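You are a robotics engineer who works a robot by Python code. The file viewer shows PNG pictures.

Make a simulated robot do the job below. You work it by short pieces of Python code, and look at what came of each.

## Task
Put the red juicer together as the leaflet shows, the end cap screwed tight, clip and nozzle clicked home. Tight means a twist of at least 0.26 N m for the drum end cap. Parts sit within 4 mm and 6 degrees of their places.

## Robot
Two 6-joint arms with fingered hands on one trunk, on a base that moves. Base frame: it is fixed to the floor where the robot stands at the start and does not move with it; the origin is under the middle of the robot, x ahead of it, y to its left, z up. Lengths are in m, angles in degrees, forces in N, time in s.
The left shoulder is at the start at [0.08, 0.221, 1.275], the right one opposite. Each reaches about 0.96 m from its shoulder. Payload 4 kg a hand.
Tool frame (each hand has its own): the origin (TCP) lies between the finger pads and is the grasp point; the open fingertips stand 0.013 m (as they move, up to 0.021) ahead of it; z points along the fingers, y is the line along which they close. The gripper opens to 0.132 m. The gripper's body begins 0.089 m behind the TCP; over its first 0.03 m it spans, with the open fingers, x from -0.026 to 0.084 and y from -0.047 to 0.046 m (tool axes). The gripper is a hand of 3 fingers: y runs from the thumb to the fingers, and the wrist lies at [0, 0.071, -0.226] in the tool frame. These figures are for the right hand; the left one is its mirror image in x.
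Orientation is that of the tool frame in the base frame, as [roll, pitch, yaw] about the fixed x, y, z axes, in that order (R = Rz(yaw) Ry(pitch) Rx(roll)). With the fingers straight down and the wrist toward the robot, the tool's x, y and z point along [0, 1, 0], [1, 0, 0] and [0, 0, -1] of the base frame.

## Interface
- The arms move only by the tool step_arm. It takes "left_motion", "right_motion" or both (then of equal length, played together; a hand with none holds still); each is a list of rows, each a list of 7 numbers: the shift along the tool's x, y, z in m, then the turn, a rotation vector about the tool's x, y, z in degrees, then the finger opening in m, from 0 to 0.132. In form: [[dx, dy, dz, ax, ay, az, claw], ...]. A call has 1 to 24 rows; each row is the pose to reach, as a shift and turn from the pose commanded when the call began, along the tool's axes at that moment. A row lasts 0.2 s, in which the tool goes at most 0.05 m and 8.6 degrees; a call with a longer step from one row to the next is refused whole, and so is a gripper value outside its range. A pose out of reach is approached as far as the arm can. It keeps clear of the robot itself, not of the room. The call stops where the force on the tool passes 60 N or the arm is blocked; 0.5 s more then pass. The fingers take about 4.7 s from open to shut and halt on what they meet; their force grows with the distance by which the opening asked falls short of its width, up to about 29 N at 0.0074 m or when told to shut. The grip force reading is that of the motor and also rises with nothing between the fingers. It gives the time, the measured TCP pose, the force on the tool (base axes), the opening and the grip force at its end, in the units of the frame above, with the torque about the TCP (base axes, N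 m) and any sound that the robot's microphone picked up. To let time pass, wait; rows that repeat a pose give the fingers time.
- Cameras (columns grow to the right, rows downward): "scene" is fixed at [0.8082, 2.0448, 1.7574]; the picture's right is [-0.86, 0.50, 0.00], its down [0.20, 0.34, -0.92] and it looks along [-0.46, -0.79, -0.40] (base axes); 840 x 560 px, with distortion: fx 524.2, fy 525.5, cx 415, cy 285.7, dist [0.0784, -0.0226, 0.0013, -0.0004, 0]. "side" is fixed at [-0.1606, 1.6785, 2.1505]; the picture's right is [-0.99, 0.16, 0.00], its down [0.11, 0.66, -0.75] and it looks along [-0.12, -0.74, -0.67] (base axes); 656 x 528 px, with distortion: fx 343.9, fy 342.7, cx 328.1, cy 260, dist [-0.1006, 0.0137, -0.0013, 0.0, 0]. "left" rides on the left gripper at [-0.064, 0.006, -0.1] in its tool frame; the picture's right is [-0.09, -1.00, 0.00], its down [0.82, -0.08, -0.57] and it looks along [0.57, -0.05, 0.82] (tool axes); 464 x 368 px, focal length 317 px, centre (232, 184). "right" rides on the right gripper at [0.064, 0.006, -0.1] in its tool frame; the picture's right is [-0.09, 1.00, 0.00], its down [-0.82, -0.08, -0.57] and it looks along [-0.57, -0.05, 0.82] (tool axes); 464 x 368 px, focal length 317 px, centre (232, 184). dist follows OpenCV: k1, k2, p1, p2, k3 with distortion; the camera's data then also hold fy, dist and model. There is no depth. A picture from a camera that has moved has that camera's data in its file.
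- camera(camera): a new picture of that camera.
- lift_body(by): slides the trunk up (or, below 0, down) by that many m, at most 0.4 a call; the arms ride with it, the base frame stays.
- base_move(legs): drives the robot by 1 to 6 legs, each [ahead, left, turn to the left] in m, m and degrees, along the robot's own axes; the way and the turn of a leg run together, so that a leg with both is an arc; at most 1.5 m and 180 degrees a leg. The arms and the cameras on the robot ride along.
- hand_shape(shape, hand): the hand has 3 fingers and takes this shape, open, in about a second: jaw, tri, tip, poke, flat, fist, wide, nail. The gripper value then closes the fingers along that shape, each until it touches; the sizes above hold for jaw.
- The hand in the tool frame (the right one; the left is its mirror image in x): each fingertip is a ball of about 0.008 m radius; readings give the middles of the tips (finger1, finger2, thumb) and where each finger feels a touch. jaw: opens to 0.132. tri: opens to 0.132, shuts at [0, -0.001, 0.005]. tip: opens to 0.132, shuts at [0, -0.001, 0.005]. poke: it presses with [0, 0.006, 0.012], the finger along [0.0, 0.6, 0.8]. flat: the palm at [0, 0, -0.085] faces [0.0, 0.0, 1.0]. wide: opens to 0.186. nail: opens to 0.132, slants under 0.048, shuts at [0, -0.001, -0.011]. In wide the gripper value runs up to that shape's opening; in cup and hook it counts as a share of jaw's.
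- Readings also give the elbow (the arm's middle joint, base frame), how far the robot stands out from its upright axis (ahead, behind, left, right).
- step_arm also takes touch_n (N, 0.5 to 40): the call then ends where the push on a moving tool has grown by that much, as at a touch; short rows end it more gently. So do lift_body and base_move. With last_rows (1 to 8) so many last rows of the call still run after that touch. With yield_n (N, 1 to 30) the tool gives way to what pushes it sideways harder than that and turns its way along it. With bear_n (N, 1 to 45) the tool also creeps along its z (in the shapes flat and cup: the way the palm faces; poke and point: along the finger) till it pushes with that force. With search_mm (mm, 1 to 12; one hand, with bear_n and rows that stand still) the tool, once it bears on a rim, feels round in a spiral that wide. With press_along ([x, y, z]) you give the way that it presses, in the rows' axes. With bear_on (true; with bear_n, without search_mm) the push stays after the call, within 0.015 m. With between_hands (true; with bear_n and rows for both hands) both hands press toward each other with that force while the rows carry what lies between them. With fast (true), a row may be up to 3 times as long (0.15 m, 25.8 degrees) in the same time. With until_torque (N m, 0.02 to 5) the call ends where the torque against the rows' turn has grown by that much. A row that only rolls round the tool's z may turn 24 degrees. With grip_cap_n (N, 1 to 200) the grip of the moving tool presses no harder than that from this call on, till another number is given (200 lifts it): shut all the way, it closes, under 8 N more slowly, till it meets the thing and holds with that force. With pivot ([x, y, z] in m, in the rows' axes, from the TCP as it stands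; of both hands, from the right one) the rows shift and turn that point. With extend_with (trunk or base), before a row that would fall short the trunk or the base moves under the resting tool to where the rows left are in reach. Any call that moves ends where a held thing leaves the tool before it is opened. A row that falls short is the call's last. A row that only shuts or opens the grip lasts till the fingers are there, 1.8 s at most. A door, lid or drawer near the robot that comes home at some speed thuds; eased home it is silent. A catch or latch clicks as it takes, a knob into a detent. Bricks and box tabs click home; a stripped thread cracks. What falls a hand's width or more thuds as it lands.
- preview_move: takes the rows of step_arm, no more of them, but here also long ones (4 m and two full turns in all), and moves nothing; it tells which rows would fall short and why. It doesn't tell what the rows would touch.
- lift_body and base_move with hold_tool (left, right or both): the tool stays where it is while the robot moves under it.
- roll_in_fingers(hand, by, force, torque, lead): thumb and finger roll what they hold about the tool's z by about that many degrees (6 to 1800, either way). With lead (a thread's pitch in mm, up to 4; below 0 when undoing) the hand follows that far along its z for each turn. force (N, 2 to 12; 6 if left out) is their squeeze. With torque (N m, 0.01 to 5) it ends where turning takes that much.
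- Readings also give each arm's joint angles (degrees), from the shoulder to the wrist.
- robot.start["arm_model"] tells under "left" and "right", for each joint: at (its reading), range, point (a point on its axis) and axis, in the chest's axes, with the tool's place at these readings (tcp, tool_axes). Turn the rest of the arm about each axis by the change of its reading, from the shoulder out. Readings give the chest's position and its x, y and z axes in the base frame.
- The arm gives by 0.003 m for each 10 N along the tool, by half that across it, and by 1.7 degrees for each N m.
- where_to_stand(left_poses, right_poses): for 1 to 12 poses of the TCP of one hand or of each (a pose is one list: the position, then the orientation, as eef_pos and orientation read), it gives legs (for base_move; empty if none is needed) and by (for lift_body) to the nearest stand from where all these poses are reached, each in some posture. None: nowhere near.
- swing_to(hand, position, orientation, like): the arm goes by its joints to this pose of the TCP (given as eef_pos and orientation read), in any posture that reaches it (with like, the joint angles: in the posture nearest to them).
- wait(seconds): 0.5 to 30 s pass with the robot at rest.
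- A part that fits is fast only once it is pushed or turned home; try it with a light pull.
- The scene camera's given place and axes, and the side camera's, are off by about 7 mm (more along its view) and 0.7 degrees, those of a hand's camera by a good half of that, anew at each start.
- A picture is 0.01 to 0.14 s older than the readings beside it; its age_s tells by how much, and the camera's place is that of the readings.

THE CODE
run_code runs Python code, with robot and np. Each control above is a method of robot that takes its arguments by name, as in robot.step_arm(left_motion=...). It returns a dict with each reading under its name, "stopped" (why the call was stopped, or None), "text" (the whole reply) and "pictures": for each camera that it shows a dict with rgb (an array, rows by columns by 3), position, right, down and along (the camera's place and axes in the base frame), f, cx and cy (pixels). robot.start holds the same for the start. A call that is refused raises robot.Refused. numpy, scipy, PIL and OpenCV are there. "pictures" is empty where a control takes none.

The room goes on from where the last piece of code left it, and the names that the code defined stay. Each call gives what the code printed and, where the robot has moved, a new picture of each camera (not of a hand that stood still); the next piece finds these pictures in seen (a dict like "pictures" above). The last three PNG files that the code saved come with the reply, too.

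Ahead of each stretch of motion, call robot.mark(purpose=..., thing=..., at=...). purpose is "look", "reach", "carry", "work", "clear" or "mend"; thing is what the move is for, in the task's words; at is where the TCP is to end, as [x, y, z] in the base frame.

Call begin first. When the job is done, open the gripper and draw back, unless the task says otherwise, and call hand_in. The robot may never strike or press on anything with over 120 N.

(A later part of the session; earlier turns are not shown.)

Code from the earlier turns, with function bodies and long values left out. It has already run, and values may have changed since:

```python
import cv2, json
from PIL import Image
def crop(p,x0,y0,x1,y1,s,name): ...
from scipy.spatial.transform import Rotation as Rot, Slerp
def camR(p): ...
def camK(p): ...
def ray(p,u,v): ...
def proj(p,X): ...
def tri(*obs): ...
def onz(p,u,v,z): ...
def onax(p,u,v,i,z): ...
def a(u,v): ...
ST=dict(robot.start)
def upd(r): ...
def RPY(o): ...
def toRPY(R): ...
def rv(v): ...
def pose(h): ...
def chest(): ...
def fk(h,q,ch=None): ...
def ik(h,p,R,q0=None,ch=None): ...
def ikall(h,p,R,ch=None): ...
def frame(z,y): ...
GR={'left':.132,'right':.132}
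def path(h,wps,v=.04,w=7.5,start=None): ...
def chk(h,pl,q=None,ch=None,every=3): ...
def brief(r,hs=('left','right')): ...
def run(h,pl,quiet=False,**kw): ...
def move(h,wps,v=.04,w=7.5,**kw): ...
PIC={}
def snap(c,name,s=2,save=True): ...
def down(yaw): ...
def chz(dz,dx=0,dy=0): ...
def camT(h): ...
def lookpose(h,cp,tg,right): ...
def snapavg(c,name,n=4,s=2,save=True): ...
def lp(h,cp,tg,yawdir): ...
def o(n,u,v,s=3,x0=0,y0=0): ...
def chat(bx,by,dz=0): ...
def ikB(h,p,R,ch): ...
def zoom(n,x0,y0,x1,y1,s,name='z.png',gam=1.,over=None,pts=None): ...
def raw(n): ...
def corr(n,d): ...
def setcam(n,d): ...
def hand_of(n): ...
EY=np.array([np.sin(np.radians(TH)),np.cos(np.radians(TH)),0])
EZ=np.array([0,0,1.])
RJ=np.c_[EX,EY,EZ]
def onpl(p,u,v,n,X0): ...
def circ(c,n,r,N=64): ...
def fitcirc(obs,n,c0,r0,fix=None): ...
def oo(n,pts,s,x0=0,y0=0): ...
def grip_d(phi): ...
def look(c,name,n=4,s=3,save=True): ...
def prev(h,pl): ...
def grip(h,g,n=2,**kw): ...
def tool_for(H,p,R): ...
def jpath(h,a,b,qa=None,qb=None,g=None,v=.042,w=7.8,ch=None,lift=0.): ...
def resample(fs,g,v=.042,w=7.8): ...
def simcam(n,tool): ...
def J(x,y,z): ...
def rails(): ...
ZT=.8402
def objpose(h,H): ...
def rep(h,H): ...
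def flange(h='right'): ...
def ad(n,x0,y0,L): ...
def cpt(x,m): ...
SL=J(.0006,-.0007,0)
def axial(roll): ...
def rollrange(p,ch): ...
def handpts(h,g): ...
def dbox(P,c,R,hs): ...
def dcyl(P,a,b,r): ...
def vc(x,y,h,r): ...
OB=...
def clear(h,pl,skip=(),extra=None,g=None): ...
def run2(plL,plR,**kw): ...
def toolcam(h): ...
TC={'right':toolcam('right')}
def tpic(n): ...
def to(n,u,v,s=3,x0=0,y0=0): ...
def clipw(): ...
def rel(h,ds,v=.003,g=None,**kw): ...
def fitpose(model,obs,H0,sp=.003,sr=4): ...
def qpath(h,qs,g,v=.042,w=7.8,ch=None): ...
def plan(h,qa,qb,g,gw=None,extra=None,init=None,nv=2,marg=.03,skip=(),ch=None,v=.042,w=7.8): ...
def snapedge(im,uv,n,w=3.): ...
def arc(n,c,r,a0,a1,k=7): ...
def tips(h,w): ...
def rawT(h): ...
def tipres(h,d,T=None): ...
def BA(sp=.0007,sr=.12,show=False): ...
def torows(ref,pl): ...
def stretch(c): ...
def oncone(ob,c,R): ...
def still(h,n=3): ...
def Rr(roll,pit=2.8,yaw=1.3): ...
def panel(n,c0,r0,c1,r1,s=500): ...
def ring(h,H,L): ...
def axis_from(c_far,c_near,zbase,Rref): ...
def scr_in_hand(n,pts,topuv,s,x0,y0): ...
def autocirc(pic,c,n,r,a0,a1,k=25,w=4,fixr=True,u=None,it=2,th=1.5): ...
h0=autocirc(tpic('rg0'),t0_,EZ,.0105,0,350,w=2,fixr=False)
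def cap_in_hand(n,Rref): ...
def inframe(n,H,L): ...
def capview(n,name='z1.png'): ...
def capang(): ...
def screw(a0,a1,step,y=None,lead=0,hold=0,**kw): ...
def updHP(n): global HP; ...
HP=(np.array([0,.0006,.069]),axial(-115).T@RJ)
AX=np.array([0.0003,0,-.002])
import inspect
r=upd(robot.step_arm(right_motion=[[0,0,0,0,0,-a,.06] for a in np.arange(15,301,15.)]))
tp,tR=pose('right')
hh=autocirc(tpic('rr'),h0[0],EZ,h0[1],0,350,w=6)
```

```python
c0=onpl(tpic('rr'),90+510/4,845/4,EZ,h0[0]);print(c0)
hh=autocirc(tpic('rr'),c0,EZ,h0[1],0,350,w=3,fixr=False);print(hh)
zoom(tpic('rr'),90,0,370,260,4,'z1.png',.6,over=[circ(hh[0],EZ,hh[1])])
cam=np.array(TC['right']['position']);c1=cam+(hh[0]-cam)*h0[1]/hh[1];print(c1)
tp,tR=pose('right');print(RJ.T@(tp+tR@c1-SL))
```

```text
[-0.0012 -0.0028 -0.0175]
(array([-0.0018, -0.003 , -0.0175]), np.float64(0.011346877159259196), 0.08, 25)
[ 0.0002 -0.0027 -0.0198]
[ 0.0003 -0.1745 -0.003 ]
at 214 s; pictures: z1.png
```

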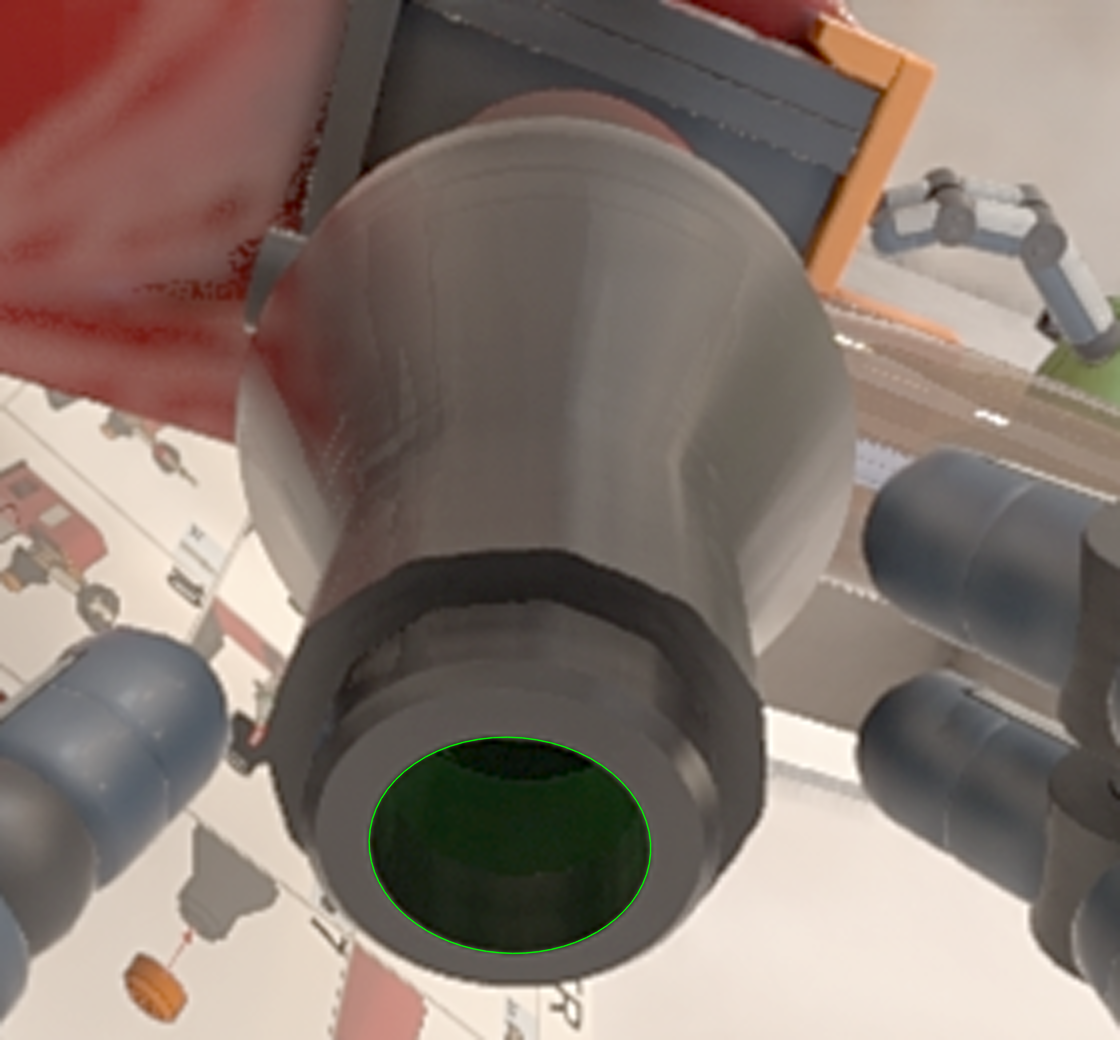

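```python
for n in ['rm','rn','ro','rp','rq','rr']:
    p=PIC[n];Rc=np.c_[p['right'],p['down'],p['along']];T=TC['right'];Rt=np.c_[T['right'],T['down'],T['along']]
    tR_=Rc@Rt.T;tp_=np.array(p['position'])-tR_@np.array(T['position'])
    print(n,RJ.T@(tp_-SL),np.degrees(Rot.from_matrix(axial(0).T@tR_).as_rotvec()))
im=np.hstack([cv2.resize(PIC[n]['rgb'],None,fx=1.5,fy=1.5) for n in ['rp','rq','rr']]);Image.fromarray(im).save('z1.png')
```

```text
rm [ 0.0004 -0.1577 -0.0044] [  -5.804     1.3286 -174.4684]
rn [ 0.0011 -0.1572 -0.0034] [  -5.8148    1.4385 -174.789 ]
ro [-0.0013 -0.1594 -0.0032] [   0.0383    0.0612 -115.0975]
rp [-0.0018 -0.157  -0.0019] [-0.0724 -0.3098 24.9447]
rq [ 0.0002 -0.155  -0.0023] [  -0.0172   -0.4913 -174.7997]
rr [-0.0014 -0.1548 -0.0011] [   0.2823   -0.374  -114.9177]
at 214 s; pictures: none, as the robot has not moved
```

```python
a=zoom('ro',110,0,350,260,3,None,.6);b=zoom('rr',110,0,350,260,3,None,.6);Image.fromarray(np.hstack([a,b])).save('z2.png')
```

```text
at 214 s; pictures: z2.png
```

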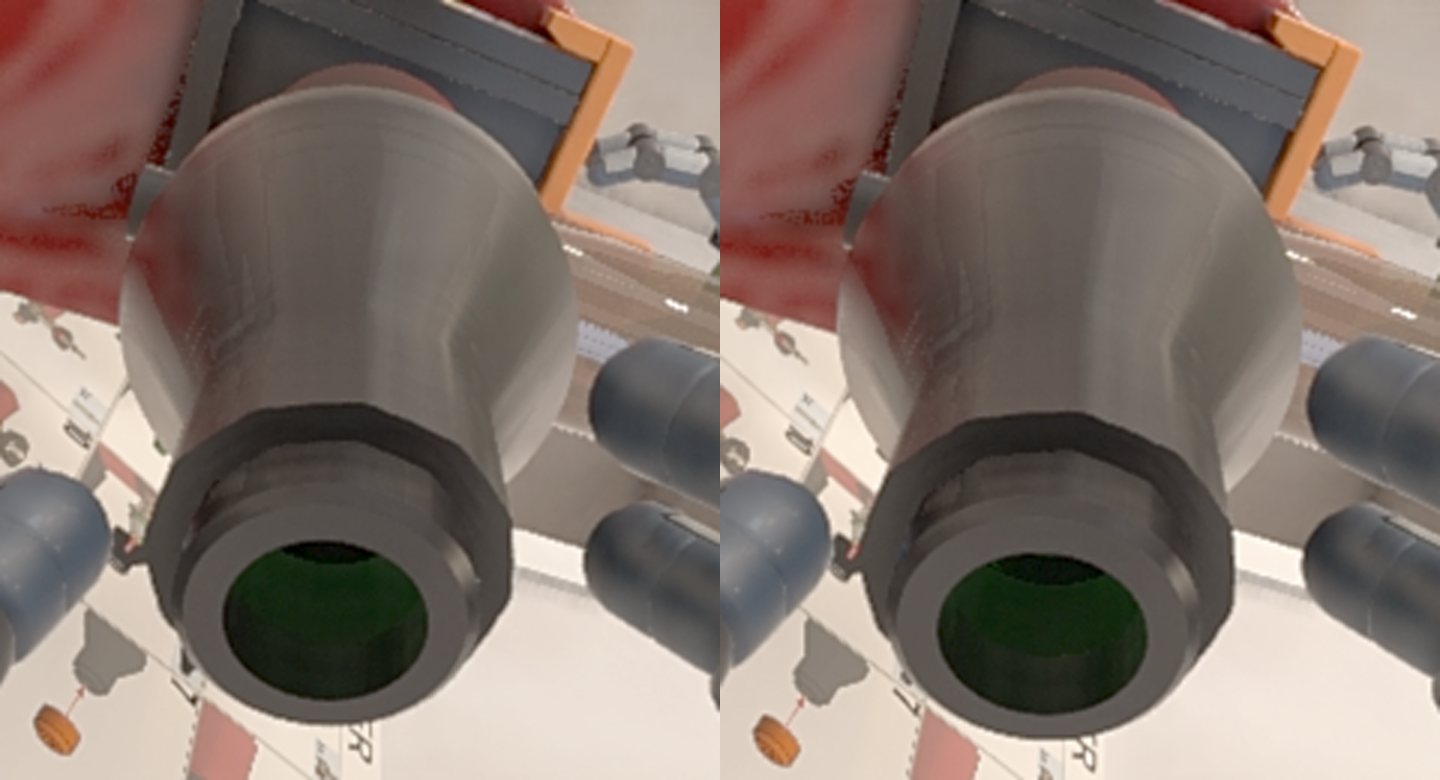

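```python
r=upd(robot.step_arm(right_motion=[[0,-.003,-.001,0,0,0,.06],[0,-.003,-.001,0,0,0,0.],[0,-.003,-.001,0,0,0,0.]]));GR['right']=0.;brief(r,('right',))
tp,tR=pose('right');print(RJ.T@(tp-SL))
HP=(np.array([0,.0006,.0677]),axial(-115).T@RJ);AX=np.array([0,0,-.0024]);rep('right',HP)
```

```text
t 215.6 stopped: None
right eef_pos=[0.5607, -0.3177, 0.991] orientation=[90.3, 24.7, 176.7] wrist_force=[-0.3, 1.0, 0.4] moment=[0.07, -0.04, -0.01] width=0.035 grip_force=20.8 joint angles=[-23.0, -16.2, 0.0, 92.7, 52.4, -45.4, -103.1]
   left_mean force : [0.11, -0.07, 0.01]
   right_mean force : [-0.08, 0.72, 0.46]
   right_touch : [[0.0093, 0.02, 0.005], [-0.0089, 0.019, 0.0059], [0.0006, -0.0188, 0.0024]]
   right joints allow a turn about the tool's z of : [300.0, -30.0]
[ 0.0005 -0.1563 -0.0048]
obj in J [ 0.0004 -0.0886 -0.0046] rot [-0.2723  0.2999 -0.0867] F [-0.3577  0.9808  0.4   ] M [ 0.0722 -0.0359 -0.01  ]
at 216 s; pictures: scene, right, side
```

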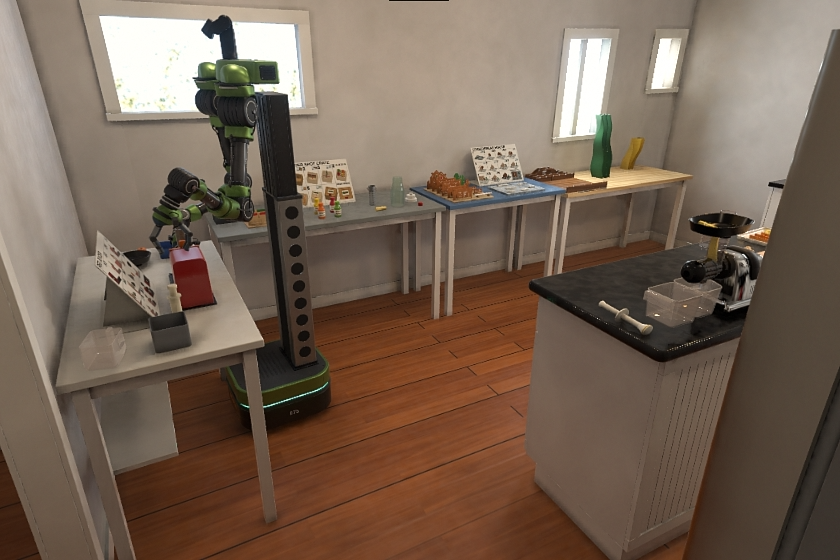

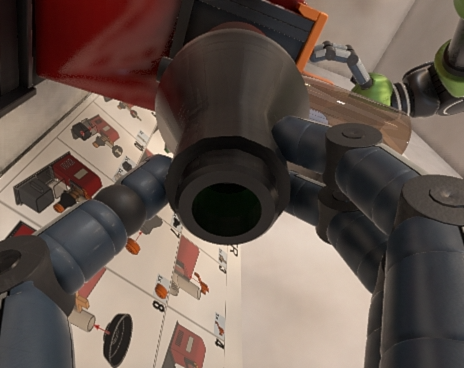

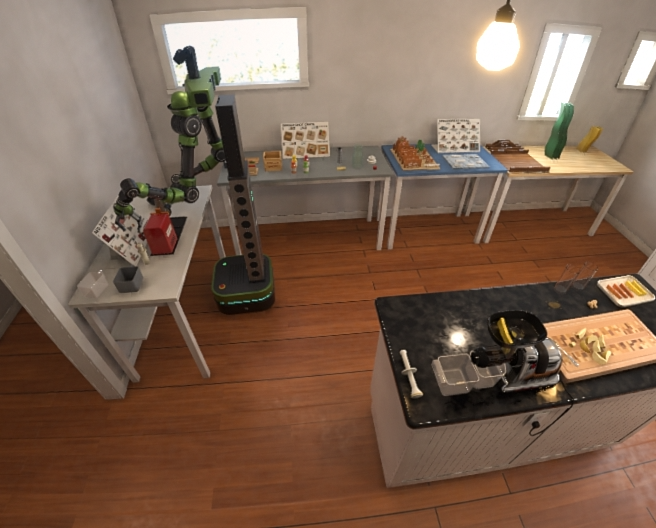

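```python
AX=np.array([0.0003,0,-.0035])
for a0 in (0,96,192):
    r=screw(a0,a0+96,4,lead=.0025,bear_n=3,until_torque=.12)
    if r['stopped'] or abs(np.array(ST['right_moment'])@EY)>.13: break
print(r['text'])
```

```text
t 220.3 stopped: stopped in row 21 (right hand): the torque grew by the amount asked; the commanded pose is now the measured one
right eef_pos=[0.561, -0.3144, 0.9926] orientation=[89.4, -51.9, 177.1] wrist_force=[-0.6, -1.0, -0.2] moment=[0.03, 0.12, -0.01] width=0.035 grip_force=28.9 joint angles=[-16.8, -3.4, 0.0, 77.2, 64.1, -95.2, -51.4]
   right_touch : [[0.0093, 0.0206, 0.0053], [-0.008, 0.0204, 0.0051], [-0.0004, -0.0188, 0.0028]]
   right joints allow a turn about the tool's z of : [230.0, -100.0]
   stopped in row 21 (right hand) : the torque grew by the amount asked; the commanded pose is now the measured one
obj in J [ 0.0012 -0.0853 -0.0024] rot [ 0.3349 76.9011  0.2208] F [-0.5407 -1.0333 -0.2   ] M [ 0.023   0.1215 -0.01  ]
angle 76.90177653817155
time: 220.3
left_eef_pos: [0.631, 0.102, 1.1296]
left_orientation: [-179.9, 0.0, -85.0]
left_wrist_force: [0.2, 0.4, 0.1]
left_moment: [-0.01, 0.01, -0.04]
left_width: 0.0605
left_grip_force: 0.1
left_shape: jaw
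left_fingertips: [[-0.0122, 0.0382, 0.0051], [0.0112, 0.0383, 0.0057], [0.0003, -0.0394, 0.0038]]
left_joint angles: [46.7, 10.4, 0.0, 116.3, 25.5, -94.0, 147.6]
left_elbow: [0.3538, -0.1232, 1.1837]
right_eef_pos: [0.561, -0.3144, 0.9926]
right_orientation: [89.4, -51.9, 177.1]
right_wrist_force: [-0.6, -1.0, -0.2]
right_moment: [0.03, 0.12, -0.01]
right_width: 0.035
right_grip_force: 28.9
right_shape: jaw
right_fingertips: [[0.0118, 0.0245, 0.0041], [-0.0125, 0.0244, 0.0053], [-0.0003, -0.0238, 0.003]]
right_touch: [[0.0093, 0.0206, 0.0053], [-0.008, 0.0204, 0.0051], [-0.0004, -0.0188, 0.0028]]
right_joint angles: [-16.8, -3.4, 0.0, 77.2, 64.1, -95.2, -51.4]
right_elbow: [0.2967, -0.6365, 1.168]
right joints allow a turn about the tool's z of: [230.0, -100.0]
trunk travel left (down, up): [-0.797, 0.043]
robot x, y, heading: [0.2024, -0.4199, 0.1]
stands out: [0.503, 0.29, 0.61, 0.309]
chest position: [0.2044, -0.419, 1.5454]
chest axes: [[1.0, -0.0005, -0.0016], [0.0005, 1.0, -0.0008], [0.0016, 0.0008, 1.0]]
stopped in row 21 (right hand): the torque grew by the amount asked; the commanded pose is now the measured one
at 220 s; pictures: scene, right, side
```

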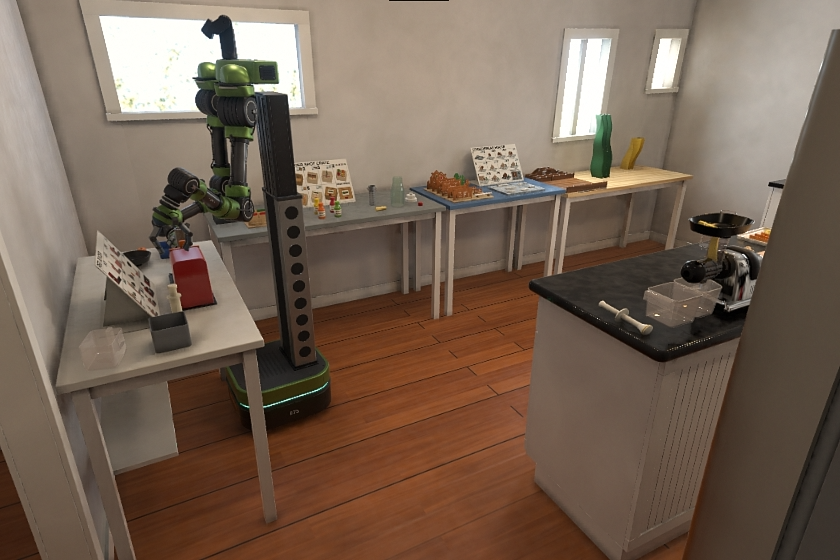

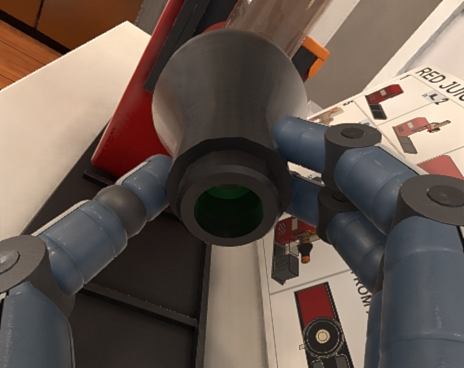

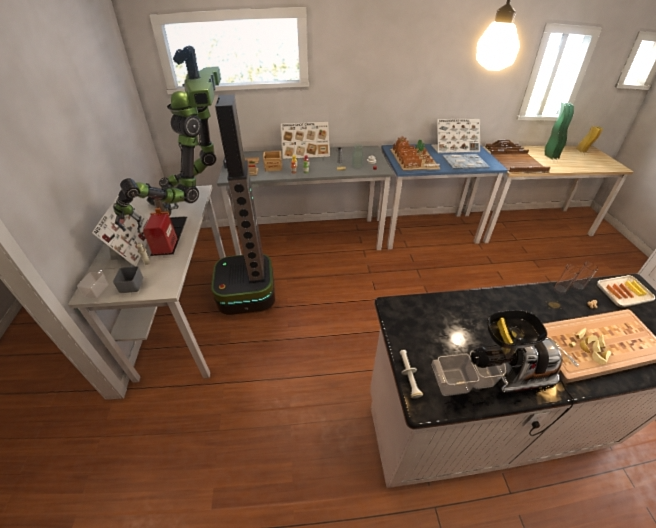

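```python
look('right','rs',save=False)
def twist(d,step=1.,hold=2,**kw):
    n=int(round(d/step));rows=[[0,0,0,0,0,step*(i+1),0.] for i in range(n)];rows+=[rows[-1]]*hold
    r=upd(robot.step_arm(right_motion=rows,pivot=[0,.0006,0],**kw));brief(r,('right',));rep('right',HP);print('angle',capang());return r
r=twist(8,1,2,until_torque=.5)
```

```text
t 223.1 stopped: None
right eef_pos=[0.5613, -0.3147, 0.9927] orientation=[89.0, -59.1, 177.2] wrist_force=[-0.9, -2.6, 0.3] moment=[0.04, -0.27, 0.03] width=0.035 grip_force=29.1 joint angles=[-16.4, -2.2, 0.0, 74.4, 67.0, -98.2, -47.1]
   left_mean force : [0.3, -0.14, 0.31]
   right_mean force : [-1.31, -2.4, 0.02]
   right_touch : [[0.009, 0.0203, 0.0045], [-0.0085, 0.0192, 0.0046], [0.0003, -0.0184, 0.003]]
   right joints allow a turn about the tool's z of : [220.0, -110.0]
obj in J [ 0.0018 -0.0856 -0.0022] rot [ 0.6517 84.1016  0.1176] F [-0.747 -2.648  0.3  ] M [ 0.0557 -0.2672  0.03  ]
angle 84.10395991158052
at 223 s; pictures: scene, right, side
```

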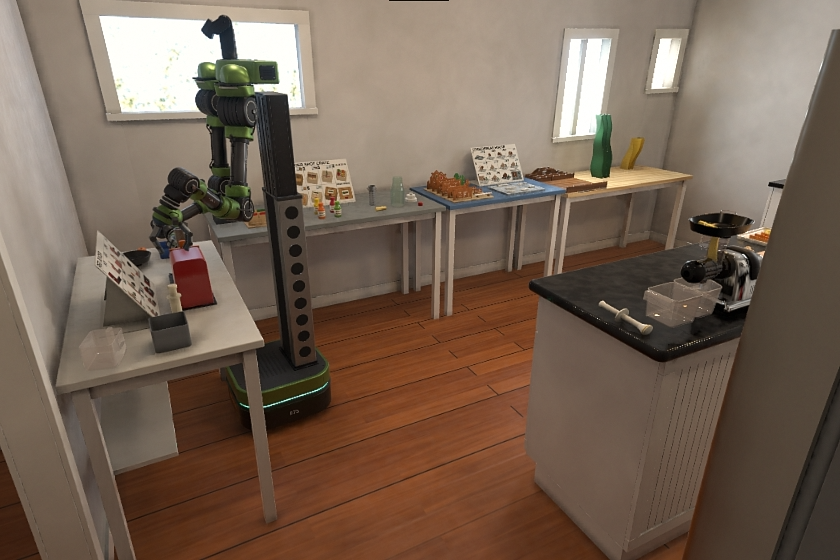

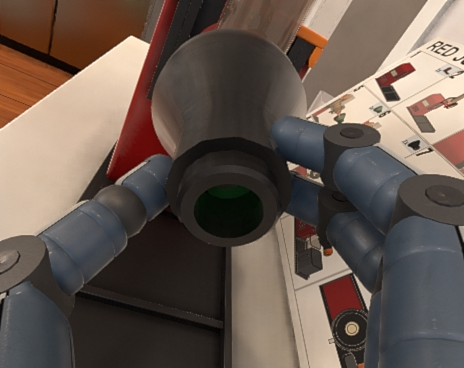

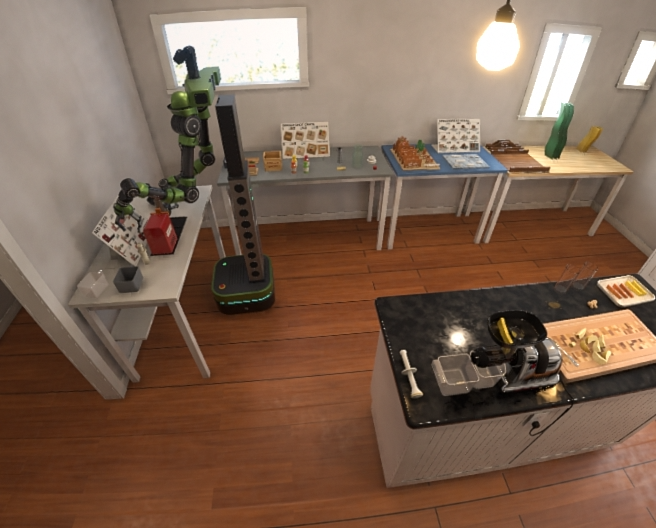

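```python
look('right','rt',save=False)
r=twist(6,1,2,until_torque=.16)
```

```text
t 225.2 stopped: None
right eef_pos=[0.5613, -0.3149, 0.9927] orientation=[89.3, -65.1, 176.9] wrist_force=[-0.7, 0.5, 0.1] moment=[0.02, -0.44, 0.01] width=0.035 grip_force=29.1 joint angles=[-16.2, -1.2, 0.0, 72.2, 69.4, -100.8, -43.3]
   left_mean force : [-0.02, -0.38, 0.18]
   right_mean force : [-0.61, -0.9, -0.18]
   right_touch : [[0.0087, 0.0197, 0.0047], [-0.0092, 0.0188, 0.0049], [0.0002, -0.0184, 0.0034]]
   right joints allow a turn about the tool's z of : [210.0, -120.0]
obj in J [ 0.002  -0.0858 -0.0025] rot [ 0.5423 90.1    -0.0787] F [-0.7279  0.4584  0.1   ] M [ 0.0456 -0.4381  0.01  ]
angle 90.10163408970924
at 225 s; pictures: scene, right, side
```

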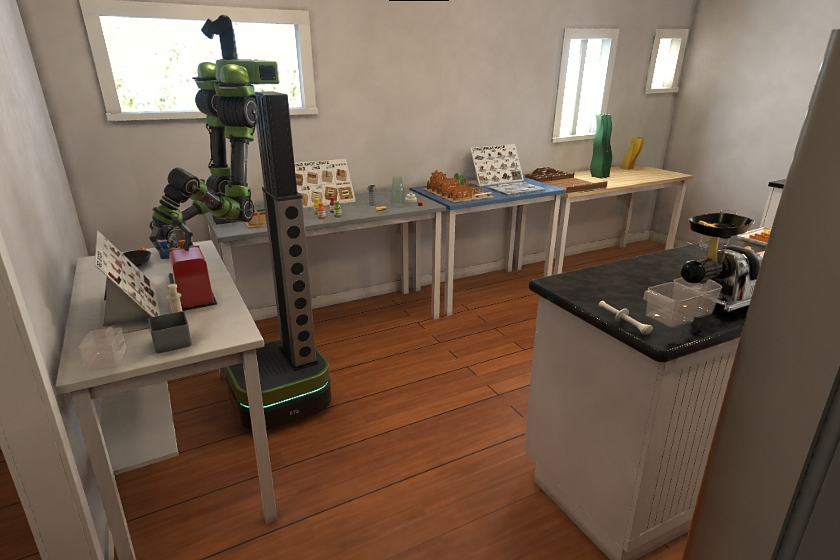

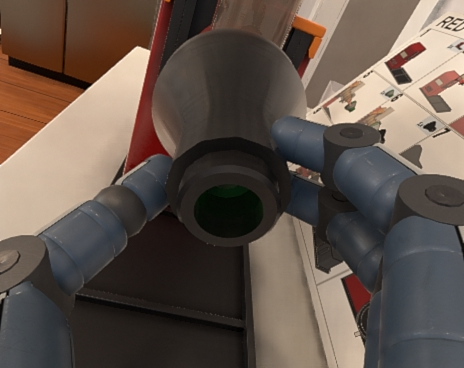

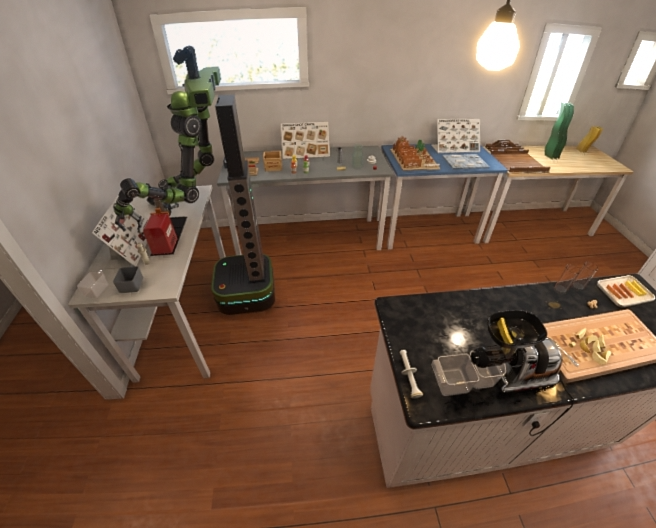

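```python
look('right','ru',save=False);look('left','lQ')
print(list(PIC))
NZ=np.array([.69,-.785,ZT+.015]);tl=[]
for n,p in PIC.items():
    try:
        uv=proj(p,[NZ])[0];d=(NZ-np.array(p['position']))@np.array(p['along'])
    except Exception as e: continue
    H_,W_=p['rgb'].shape[:2]
    if d>0 and 0<uv[0]<W_ and 0<uv[1]<H_:
        print(n,uv,d)
        if n[0] in 'rl':
            k=int(317*.06/d);im=cv2.copyMakeBorder(p['rgb'],k,k,k,k,cv2.BORDER_CONSTANT)[int(uv[1]):int(uv[1])+2*k,int(uv[0]):int(uv[0])+2*k];im=cv2.resize(im,(400,400),interpolation=cv2.INTER_CUBIC);cv2.putText(im,n,(5,25),0,1,(0,255,0),2);tl.append(im)
Image.fromarray(np.hstack(tl[:4])).save('z1.png')
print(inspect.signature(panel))
```

```text
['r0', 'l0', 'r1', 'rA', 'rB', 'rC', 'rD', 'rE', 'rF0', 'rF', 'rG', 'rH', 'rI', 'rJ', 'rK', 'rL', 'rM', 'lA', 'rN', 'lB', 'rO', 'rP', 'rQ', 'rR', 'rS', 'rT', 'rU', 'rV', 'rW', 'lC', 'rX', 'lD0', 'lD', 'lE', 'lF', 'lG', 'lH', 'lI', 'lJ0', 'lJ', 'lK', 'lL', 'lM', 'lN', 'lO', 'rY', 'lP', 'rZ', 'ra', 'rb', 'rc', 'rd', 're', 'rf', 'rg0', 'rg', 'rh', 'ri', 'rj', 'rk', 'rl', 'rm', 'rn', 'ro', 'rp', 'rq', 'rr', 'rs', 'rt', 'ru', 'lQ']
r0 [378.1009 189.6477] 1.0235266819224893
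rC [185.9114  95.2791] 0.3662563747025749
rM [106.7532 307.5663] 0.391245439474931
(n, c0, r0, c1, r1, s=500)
at 225 s; pictures: lQ.png, z1.png
```

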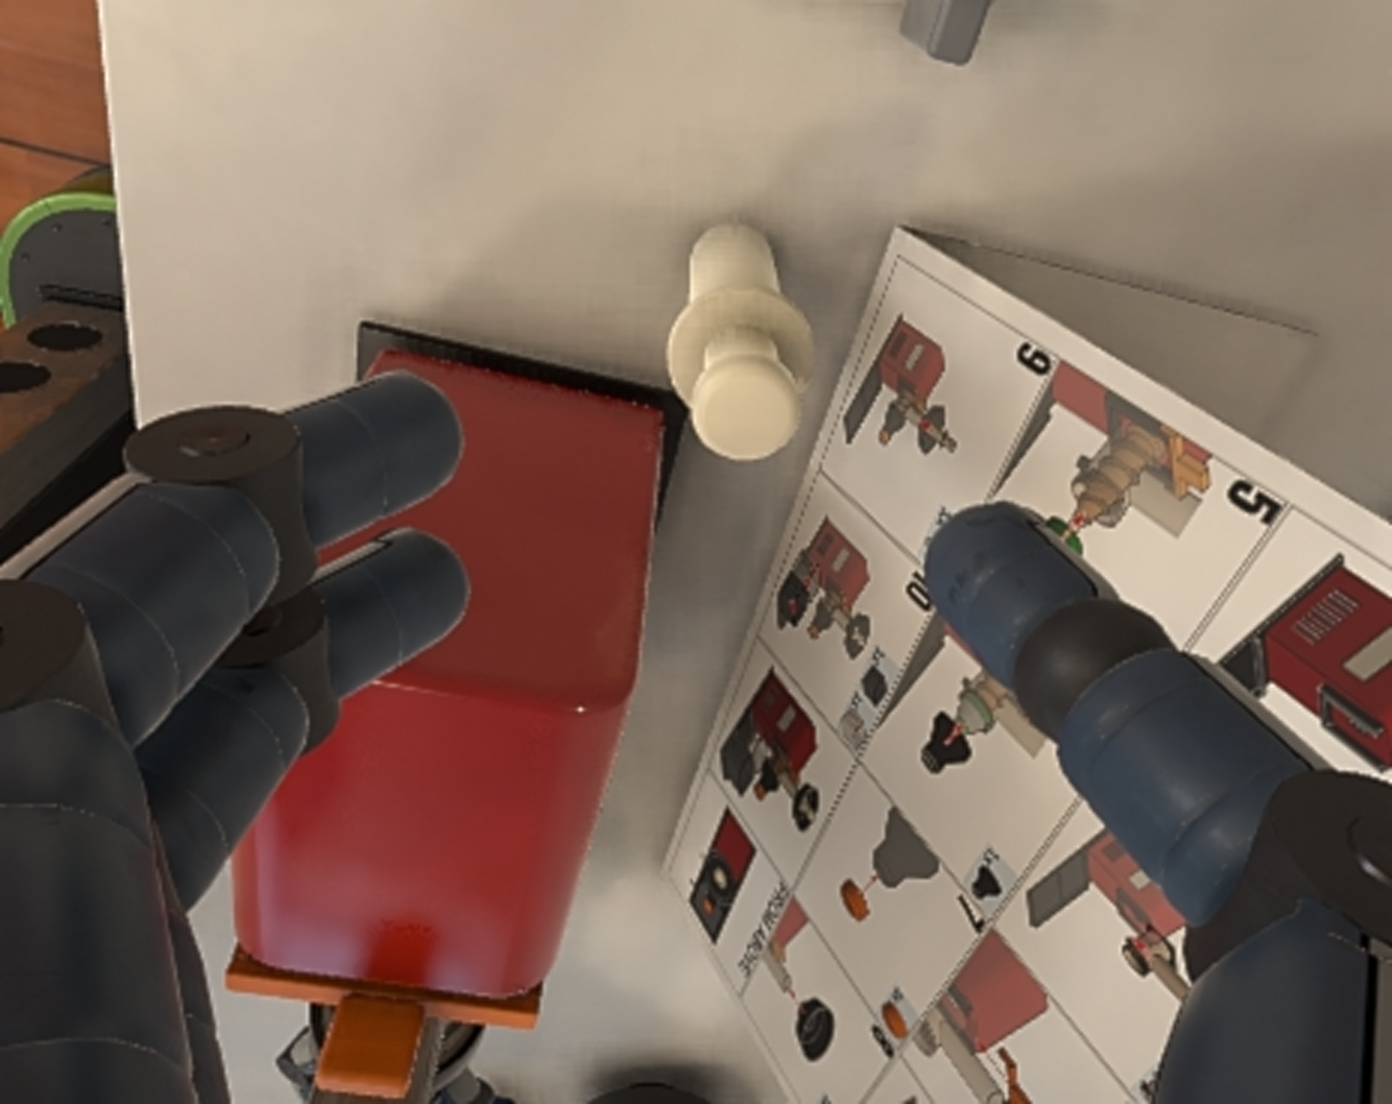

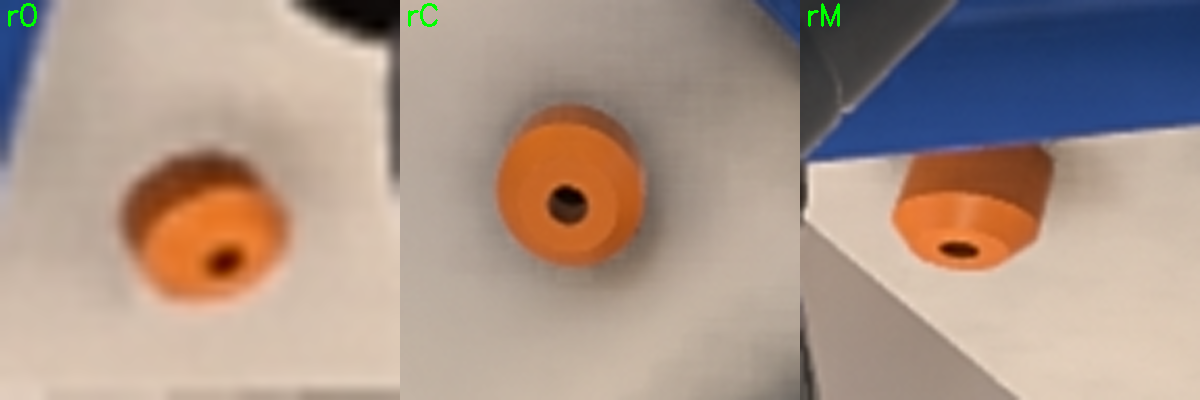

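```python
def crop2px(n,X,half,u,v,S=400):
    p=PIC[n];uv=proj(p,[X])[0];d=(X-np.array(p['position']))@np.array(p['along']);k=int(317*half/d)
    return (int(uv[0])-k+(u+.5)*2*k/S-.5,int(uv[1])-k+(v+.5)*2*k/S-.5)
A_=[('r0',crop2px('r0',NZ,.06,225,261)),('rC',crop2px('rC',NZ,.06,568-400,204)),('rM',crop2px('rM',NZ,.06,958-800,249))]
print(A_)
```

```text
[('r0', (379.795, 194.035)), ('rC', (176.4675, 95.64750000000001)), ('rM', (95.53999999999999, 318.38))]
at 225 s; pictures: none, as the robot has not moved
```

```python
X,e=tri(*[(PIC[n],*uv) for n,uv in A_[1:]]);print(X,e)
X2,e=tri(*[(PIC[n],*uv) for n,uv in A_]);print(X2,e)
NZT=X
zoom('rC',0,0,464,368,3,'z1.png',.8,over=[circ([X[0],X[1],ZT],EZ,.021),circ([X[0],X[1],X[2]-.008],EZ,.021),circ([.745,-.635,ZT+.05],EZ,.068)])
zoom('r0',290,130,464,260,7,'z2.png',.8,over=[circ([X[0],X[1],ZT],EZ,.021),circ([.745,-.635,ZT+.05],EZ,.068)])
print(PIC['rC']['position'],PIC['rC']['right'],PIC['rC']['down'])
ch=chest()
for yaw in range(150,361,15):
    print(yaw,ikB('right',[X[0],X[1],ZT+.016],down(yaw),ch))
for roll in range(-150,200,30):
    print(roll,ikB('right',J(0,-.2,-.002),axial(roll),ch))
```

```text
[ 0.6917 -0.7959  0.8672] [0.0014, 0.0014]
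[ 0.6924 -0.7957  0.8664] [0.0011, 0.001, 0.002]
[ 0.5745 -0.8385  1.2175] [-0.6138  0.7866  0.0673] [0.6722 0.476  0.5671]
150 [[12, 14, 0, 63, -38, -92, -68]]
165 [[11, 11, 0, 68, -40, -84, -80]]
180 [[12, 8, 0, 72, -41, -75, -92]]
195 [[12, 5, 0, 75, -39, -65, -105]]
210 [[14, 3, 0, 78, -34, -56, -121]]
225 [[16, 1, 0, 80, -25, -48, -140]]
240 [[19, 0, 0, 81, -11, -42, -164]]
255 [[22, 0, 0, 82, 6, -42, 170]]
270 [[24, 1, 0, 81, 22, -46, 145]]
285 [[27, 2, 0, 79, 32, -54, 125]]
300 [[29, 4, 0, 76, 38, -63, 109]]
315 [[30, 7, 0, 73, 40, -72, 95]]
330 [[30, 10, 0, 69, 40, -82, 83]]
345 [[30, 14, 0, 64, 38, -90, 71]]
360 [[29, 17, 0, 60, 35, -97, 59]]
-150 [[-16, -21, 0, 91, 86, -33, -164]]
-120 [[-14, -19, 0, 94, 58, -49, -117]]
-90 [[-12, -15, 0, 92, 52, -71, -90]]
-60 [[-10, -9, 0, 86, 55, -90, -69]]
-30 [[-9, -4, 0, 76, 64, -105, -49]]
0 [[-9, 1, 0, 65, 78, -115, -27]]
30 []
60 []
90 [[-12, -1, 0, 52, 130, -105, 50]]
120 [[-14, -8, 0, 61, 140, -85, 75]]
150 [[-16, -15, 0, 72, 142, -61, 100]]
180 [[-17, -19, 0, 83, 128, -39, 135]]
at 225 s; pictures: z1.png, z2.png
```

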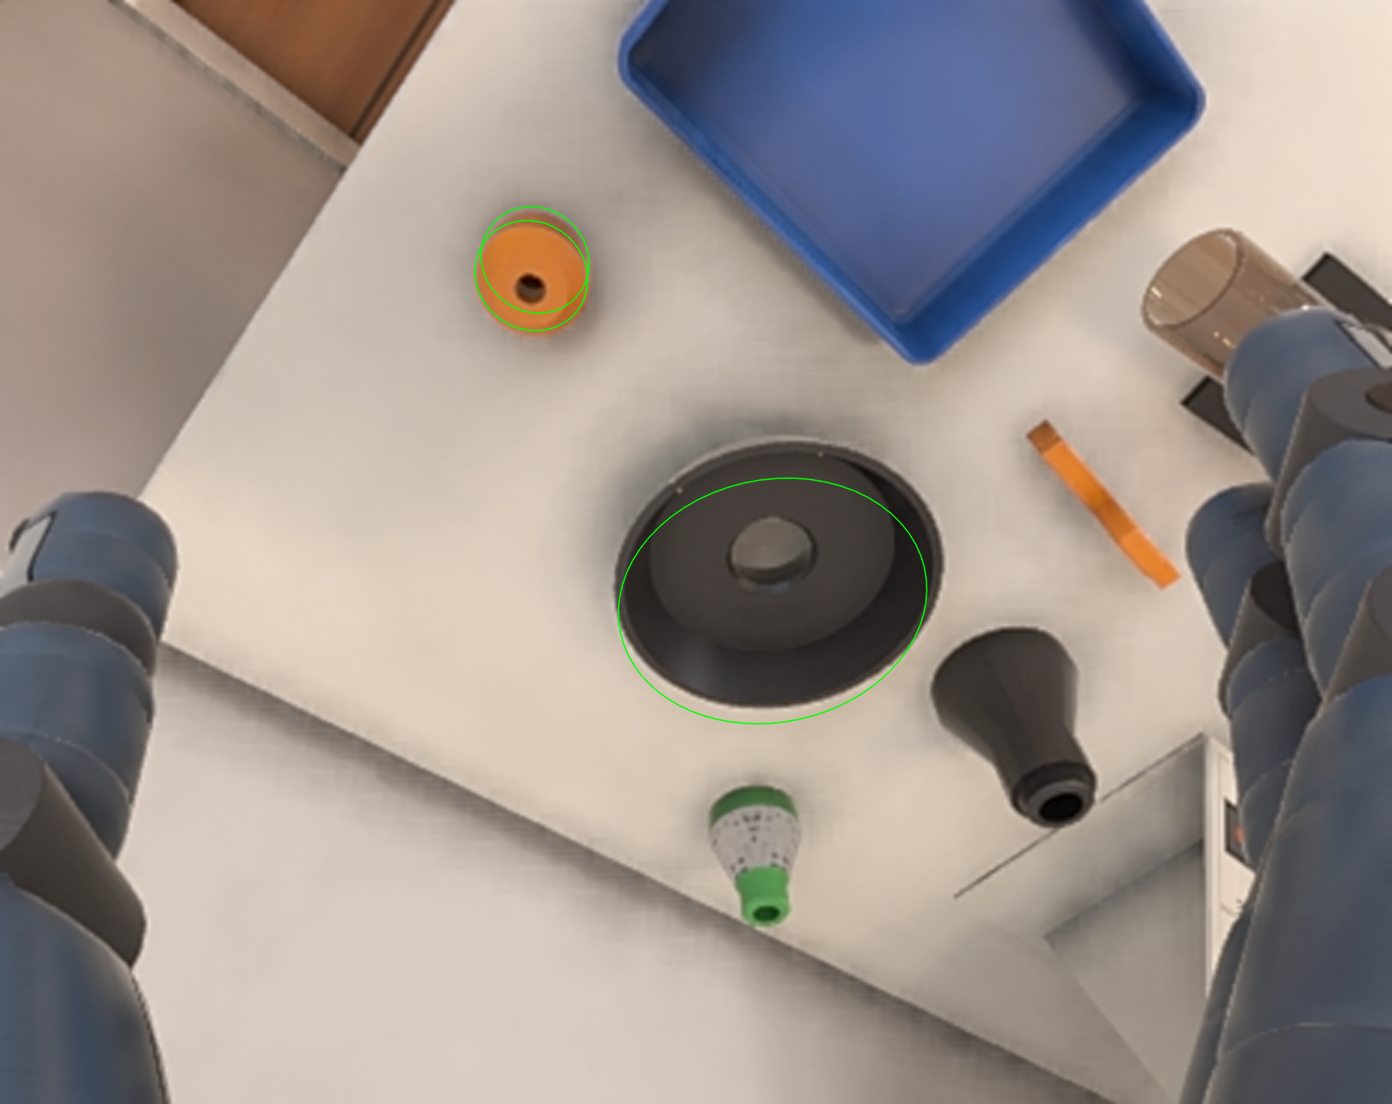

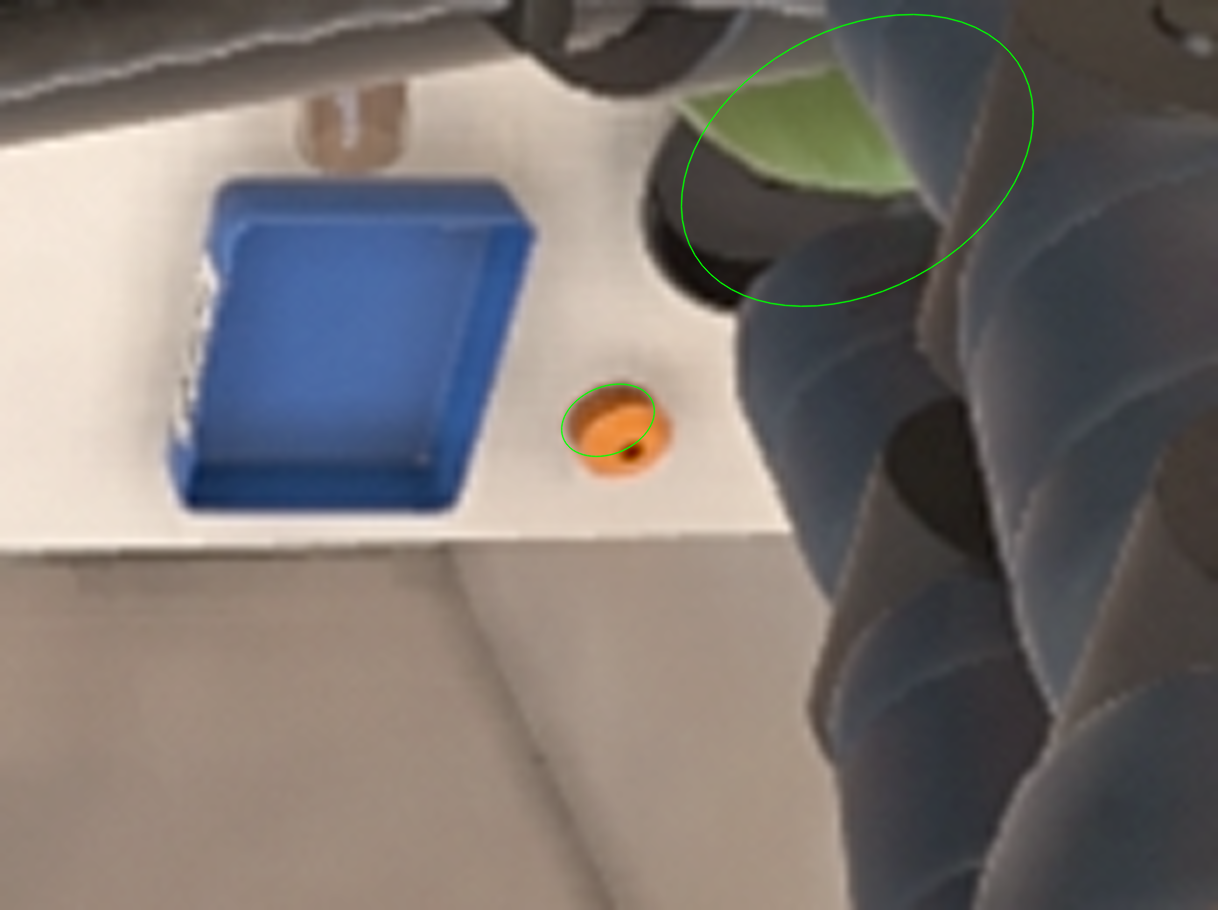

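```python
for uv in [(620,60),(920,362),(1203,100)]: print(onz(PIC['rC'],uv[0]/3,uv[1]/3,.89))
print(list(OB))
for k in ('screen','auger','cap'): OB.pop(k,None)
OB['cap']=lambda P:np.minimum(dcyl(P,J(0,-.085,-.002),J(0,-.125,-.002),.038),dcyl(P,J(0,-.125,-.002),J(0,-.174,-.002),.021))
NZ=np.array([.692,-.7958,ZT]);OB['nozzle']=vc(NZ[0],NZ[1],.027,.021);OB['hopper']=vc(.738,-.638,.04,.072)
for yaw in (180,195,210,225):
    print(yaw);clear('right',[(NZ+[0,0,.0155],down(yaw),.06)])
tp,tR=pose('right')
pa=tp-.05*EY;qa,e=ik('right',pa,tR);print(qa,e)
pb=NZ+[0,0,.075];qb,e=ik('right',pb,down(200),[13,4,0,76,-37,-62,-110]);print(qb,e)
pl1=plan('right',qa,qb,.064)
pl0=path('right',[(pa,tR,.064)],v=.025)
chk('right',pl0+pl1);prev('right',(pl0+pl1)[:24])
```

```text
[ 0.6084 -0.8137  0.89  ]
[ 0.6229 -0.6661  0.89  ]
[ 0.5025 -0.6564  0.89  ]
['table', 'body', 'drum', 'chute', 'leaf', 'hopper', 'screen', 'nozzle', 'blue', 'pusher', 'bin', 'jug', 'wall', 'clip', 'auger']
180
right 1 rows; clearance {'table': (0.001, 0), 'hopper': (0.014, 0), 'nozzle': (0.008, 0), 'blue': (0.037, 0)}
195
right 1 rows; clearance {'table': (0.001, 0), 'hopper': (0.02, 0), 'nozzle': (0.008, 0), 'blue': (0.02, 0)}
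210
right 1 rows; clearance {'table': (0.001, 0), 'hopper': (0.033, 0), 'nozzle': (0.008, 0), 'blue': (0.005, 0)}
225
right 1 rows; clearance {'table': (0.001, 0), 'hopper': (0.049, 0), 'nozzle': (0.008, 0), 'blue': (-0.004, 0)}
[  -8.1775   -2.8385    0.       73.6205   66.043  -107.5913  -46.1537] 1.2217388296210376e-10
[  12.8366    2.4899    0.       88.4407  -34.9899  -70.409  -116.9486] 3.5030446374411363e-12
right 17 rows; clearance {'hopper': (0.031, 12), 'nozzle': (0.034, 15), 'blue': (0.029, 8), 'cap': (0.033, 0)}
[[  -8.   -3.    0.   74.   66. -108.  -46.]
 [   3.   -1.    0.   87.   31. -103.  -68.]
 [   8.    1.    0.   95.   -4.  -93.  -92.]
 [  13.    2.    0.   88.  -35.  -70. -117.]]
[[0.57, -0.38, 0.99], [0.61, -0.44, 0.97], [0.65, -0.51, 0.96], [0.68, -0.59, 0.95], [0.7, -0.68, 0.94], [0.69, -0.77, 0.92]]
0 [ 0.56  -0.34   0.993] [ -12.   -2.    0.   73.   68. -104.  -45.] err0.0 dq4 elb [ 0.31 -0.64  1.17] wr [ 0.61 -0.57  1.02]
3 [ 0.584 -0.397  0.979] [  -4.   -3.    0.   78.   54. -106.  -54.] err0.0 dq6 elb [ 0.3  -0.64  1.17] wr [ 0.62 -0.62  1.05]
6 [ 0.623 -0.46   0.962] [   2.   -2.    0.   86.   34. -103.  -65.] err0.0 dq6 elb [ 0.31 -0.64  1.17] wr [ 0.64 -0.65  1.1 ]
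9 [ 0.659 -0.532  0.955] [   6.   -0.    0.   92.   16. -100.  -78.] err0.0 dq6 elb [ 0.32 -0.64  1.17] wr [ 0.66 -0.68  1.14]
12 [ 0.687 -0.615  0.95 ] [  8.   1.   0.  95.  -2. -94. -91.] err0.0 dq6 elb [ 0.33 -0.65  1.17] wr [ 0.67 -0.69  1.17]
15 [ 0.698 -0.709  0.932] [  10.    2.    0.   93.  -20.  -83. -104.] err0.0 dq6 elb [ 0.33 -0.65  1.17] wr [ 0.67 -0.71  1.17]
18 [ 0.692 -0.796  0.915] [  13.    2.    0.   88.  -35.  -70. -117.] err0.0 dq5 elb [ 0.33 -0.65  1.17] wr [ 0.67 -0.73  1.14]
every row is in reach
right fingertips at the last pose, as now bent (base frame): [[0.673, -0.776, 0.909], [0.696, -0.768, 0.909], [0.701, -0.818, 0.911]]
at 225 s; pictures: scene, side
```

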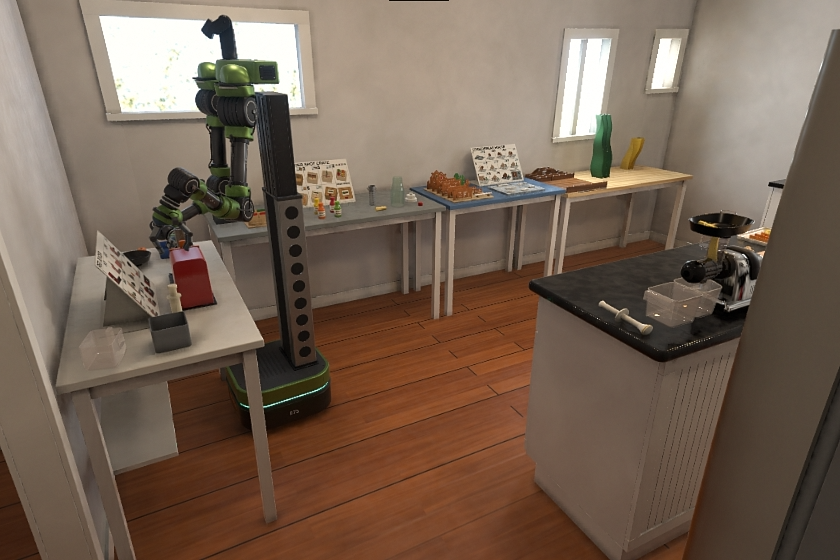

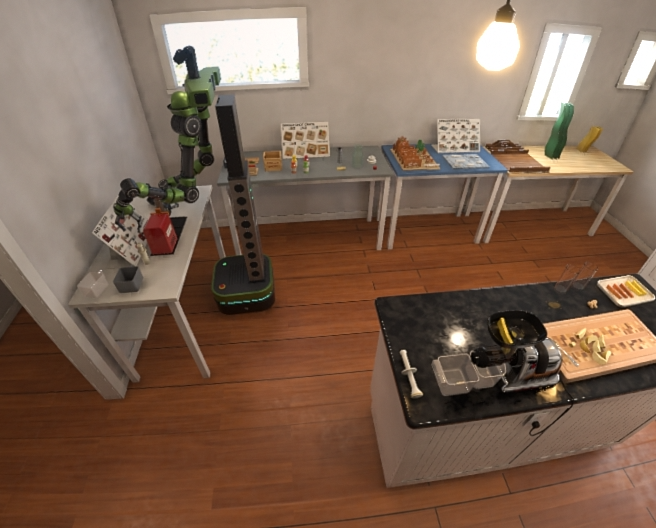

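```python
qb,e=ik('right',pb,down(195),qb);pl1=plan('right',qa,qb,.064,marg=.04)
robot.mark(purpose='clear',thing='end cap',at=pa.tolist())
grip('right',.064,1)
r=run('right',pl0);look('right','rv')
if not r['stopped']:
    robot.mark(purpose='reach',thing='nozzle',at=(NZ+[0,0,.016]).tolist())
    r=run('right',pl1[:12]);look('right','rw')
    if not r['stopped']: r=run('right',pl1[12:]);look('right','rx')
```

```text
right 17 rows; clearance {'hopper': (0.039, 11), 'nozzle': (0.036, 15), 'blue': (0.037, 16), 'cap': (0.032, 0)}
[[  -8.   -3.    0.   74.   66. -108.  -46.]
 [   4.    2.    0.   84.   31. -108.  -70.]
 [  10.    5.    0.   92.   -5. -100.  -93.]
 [  12.    3.    0.   87.  -37.  -73. -112.]]
[[0.57, -0.38, 0.99], [0.62, -0.44, 0.98], [0.66, -0.52, 0.97], [0.69, -0.61, 0.96], [0.7, -0.7, 0.94], [0.69, -0.77, 0.92]]
t 226.4 stopped: None
right eef_pos=[0.5612, -0.3141, 0.9923] orientation=[89.2, -65.7, 177.2] wrist_force=[-0.1, -0.2, -0.1] moment=[0.0, 0.01, 0.01] width=0.064 grip_force=0.2 joint angles=[-16.3, -1.2, 0.0, 72.0, 69.7, -100.8, -42.8]
   left_mean force : [0.11, -0.3, 0.0]
   right_mean force : [-0.49, -0.48, -0.67]
   right joints allow a turn about the tool's z of : [210.0, -120.0]
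[[0.0113, 0.0388, 0.0046], [-0.0119, 0.0387, 0.0047], [0.0001, -0.042, 0.0041]]
t 227.3 stopped: None
right eef_pos=[0.5566, -0.3666, 0.9945] orientation=[89.1, -65.1, 177.2] wrist_force=[-0.6, -0.2, -0.2] moment=[0.02, -0.03, -0.01] width=0.0634 grip_force=0.0 joint angles=[-8.0, -3.5, 0.0, 74.8, 66.1, -108.0, -46.0]
   right joints allow a turn about the tool's z of : [20.0, -120.0]
t 230.2 stopped: None
right eef_pos=[0.6968, -0.6664, 0.9542] orientation=[149.9, 0.3, 173.7] wrist_force=[1.0, -0.1, -0.5] moment=[0.02, 0.01, 0.01] width=0.0634 grip_force=0.1 joint angles=[10.8, 4.8, 0.0, 93.2, -9.7, -96.7, -95.7]
   right joints allow a turn about the tool's z of : [30.0, -70.0]
t 231.9 stopped: None
right eef_pos=[0.6916, -0.7957, 0.9134] orientation=[179.8, 0.0, -165.1] wrist_force=[0.5, -0.5, 0.2] moment=[-0.04, 0.01, -0.01] width=0.0634 grip_force=0.1 joint angles=[12.7, 3.0, 0.0, 88.0, -36.2, -73.4, -112.6]
   right joints allow a turn about the tool's z of : [70.0, -40.0]
at 232 s; pictures: scene, right, side, rv.png, rw.png, rx.png
```

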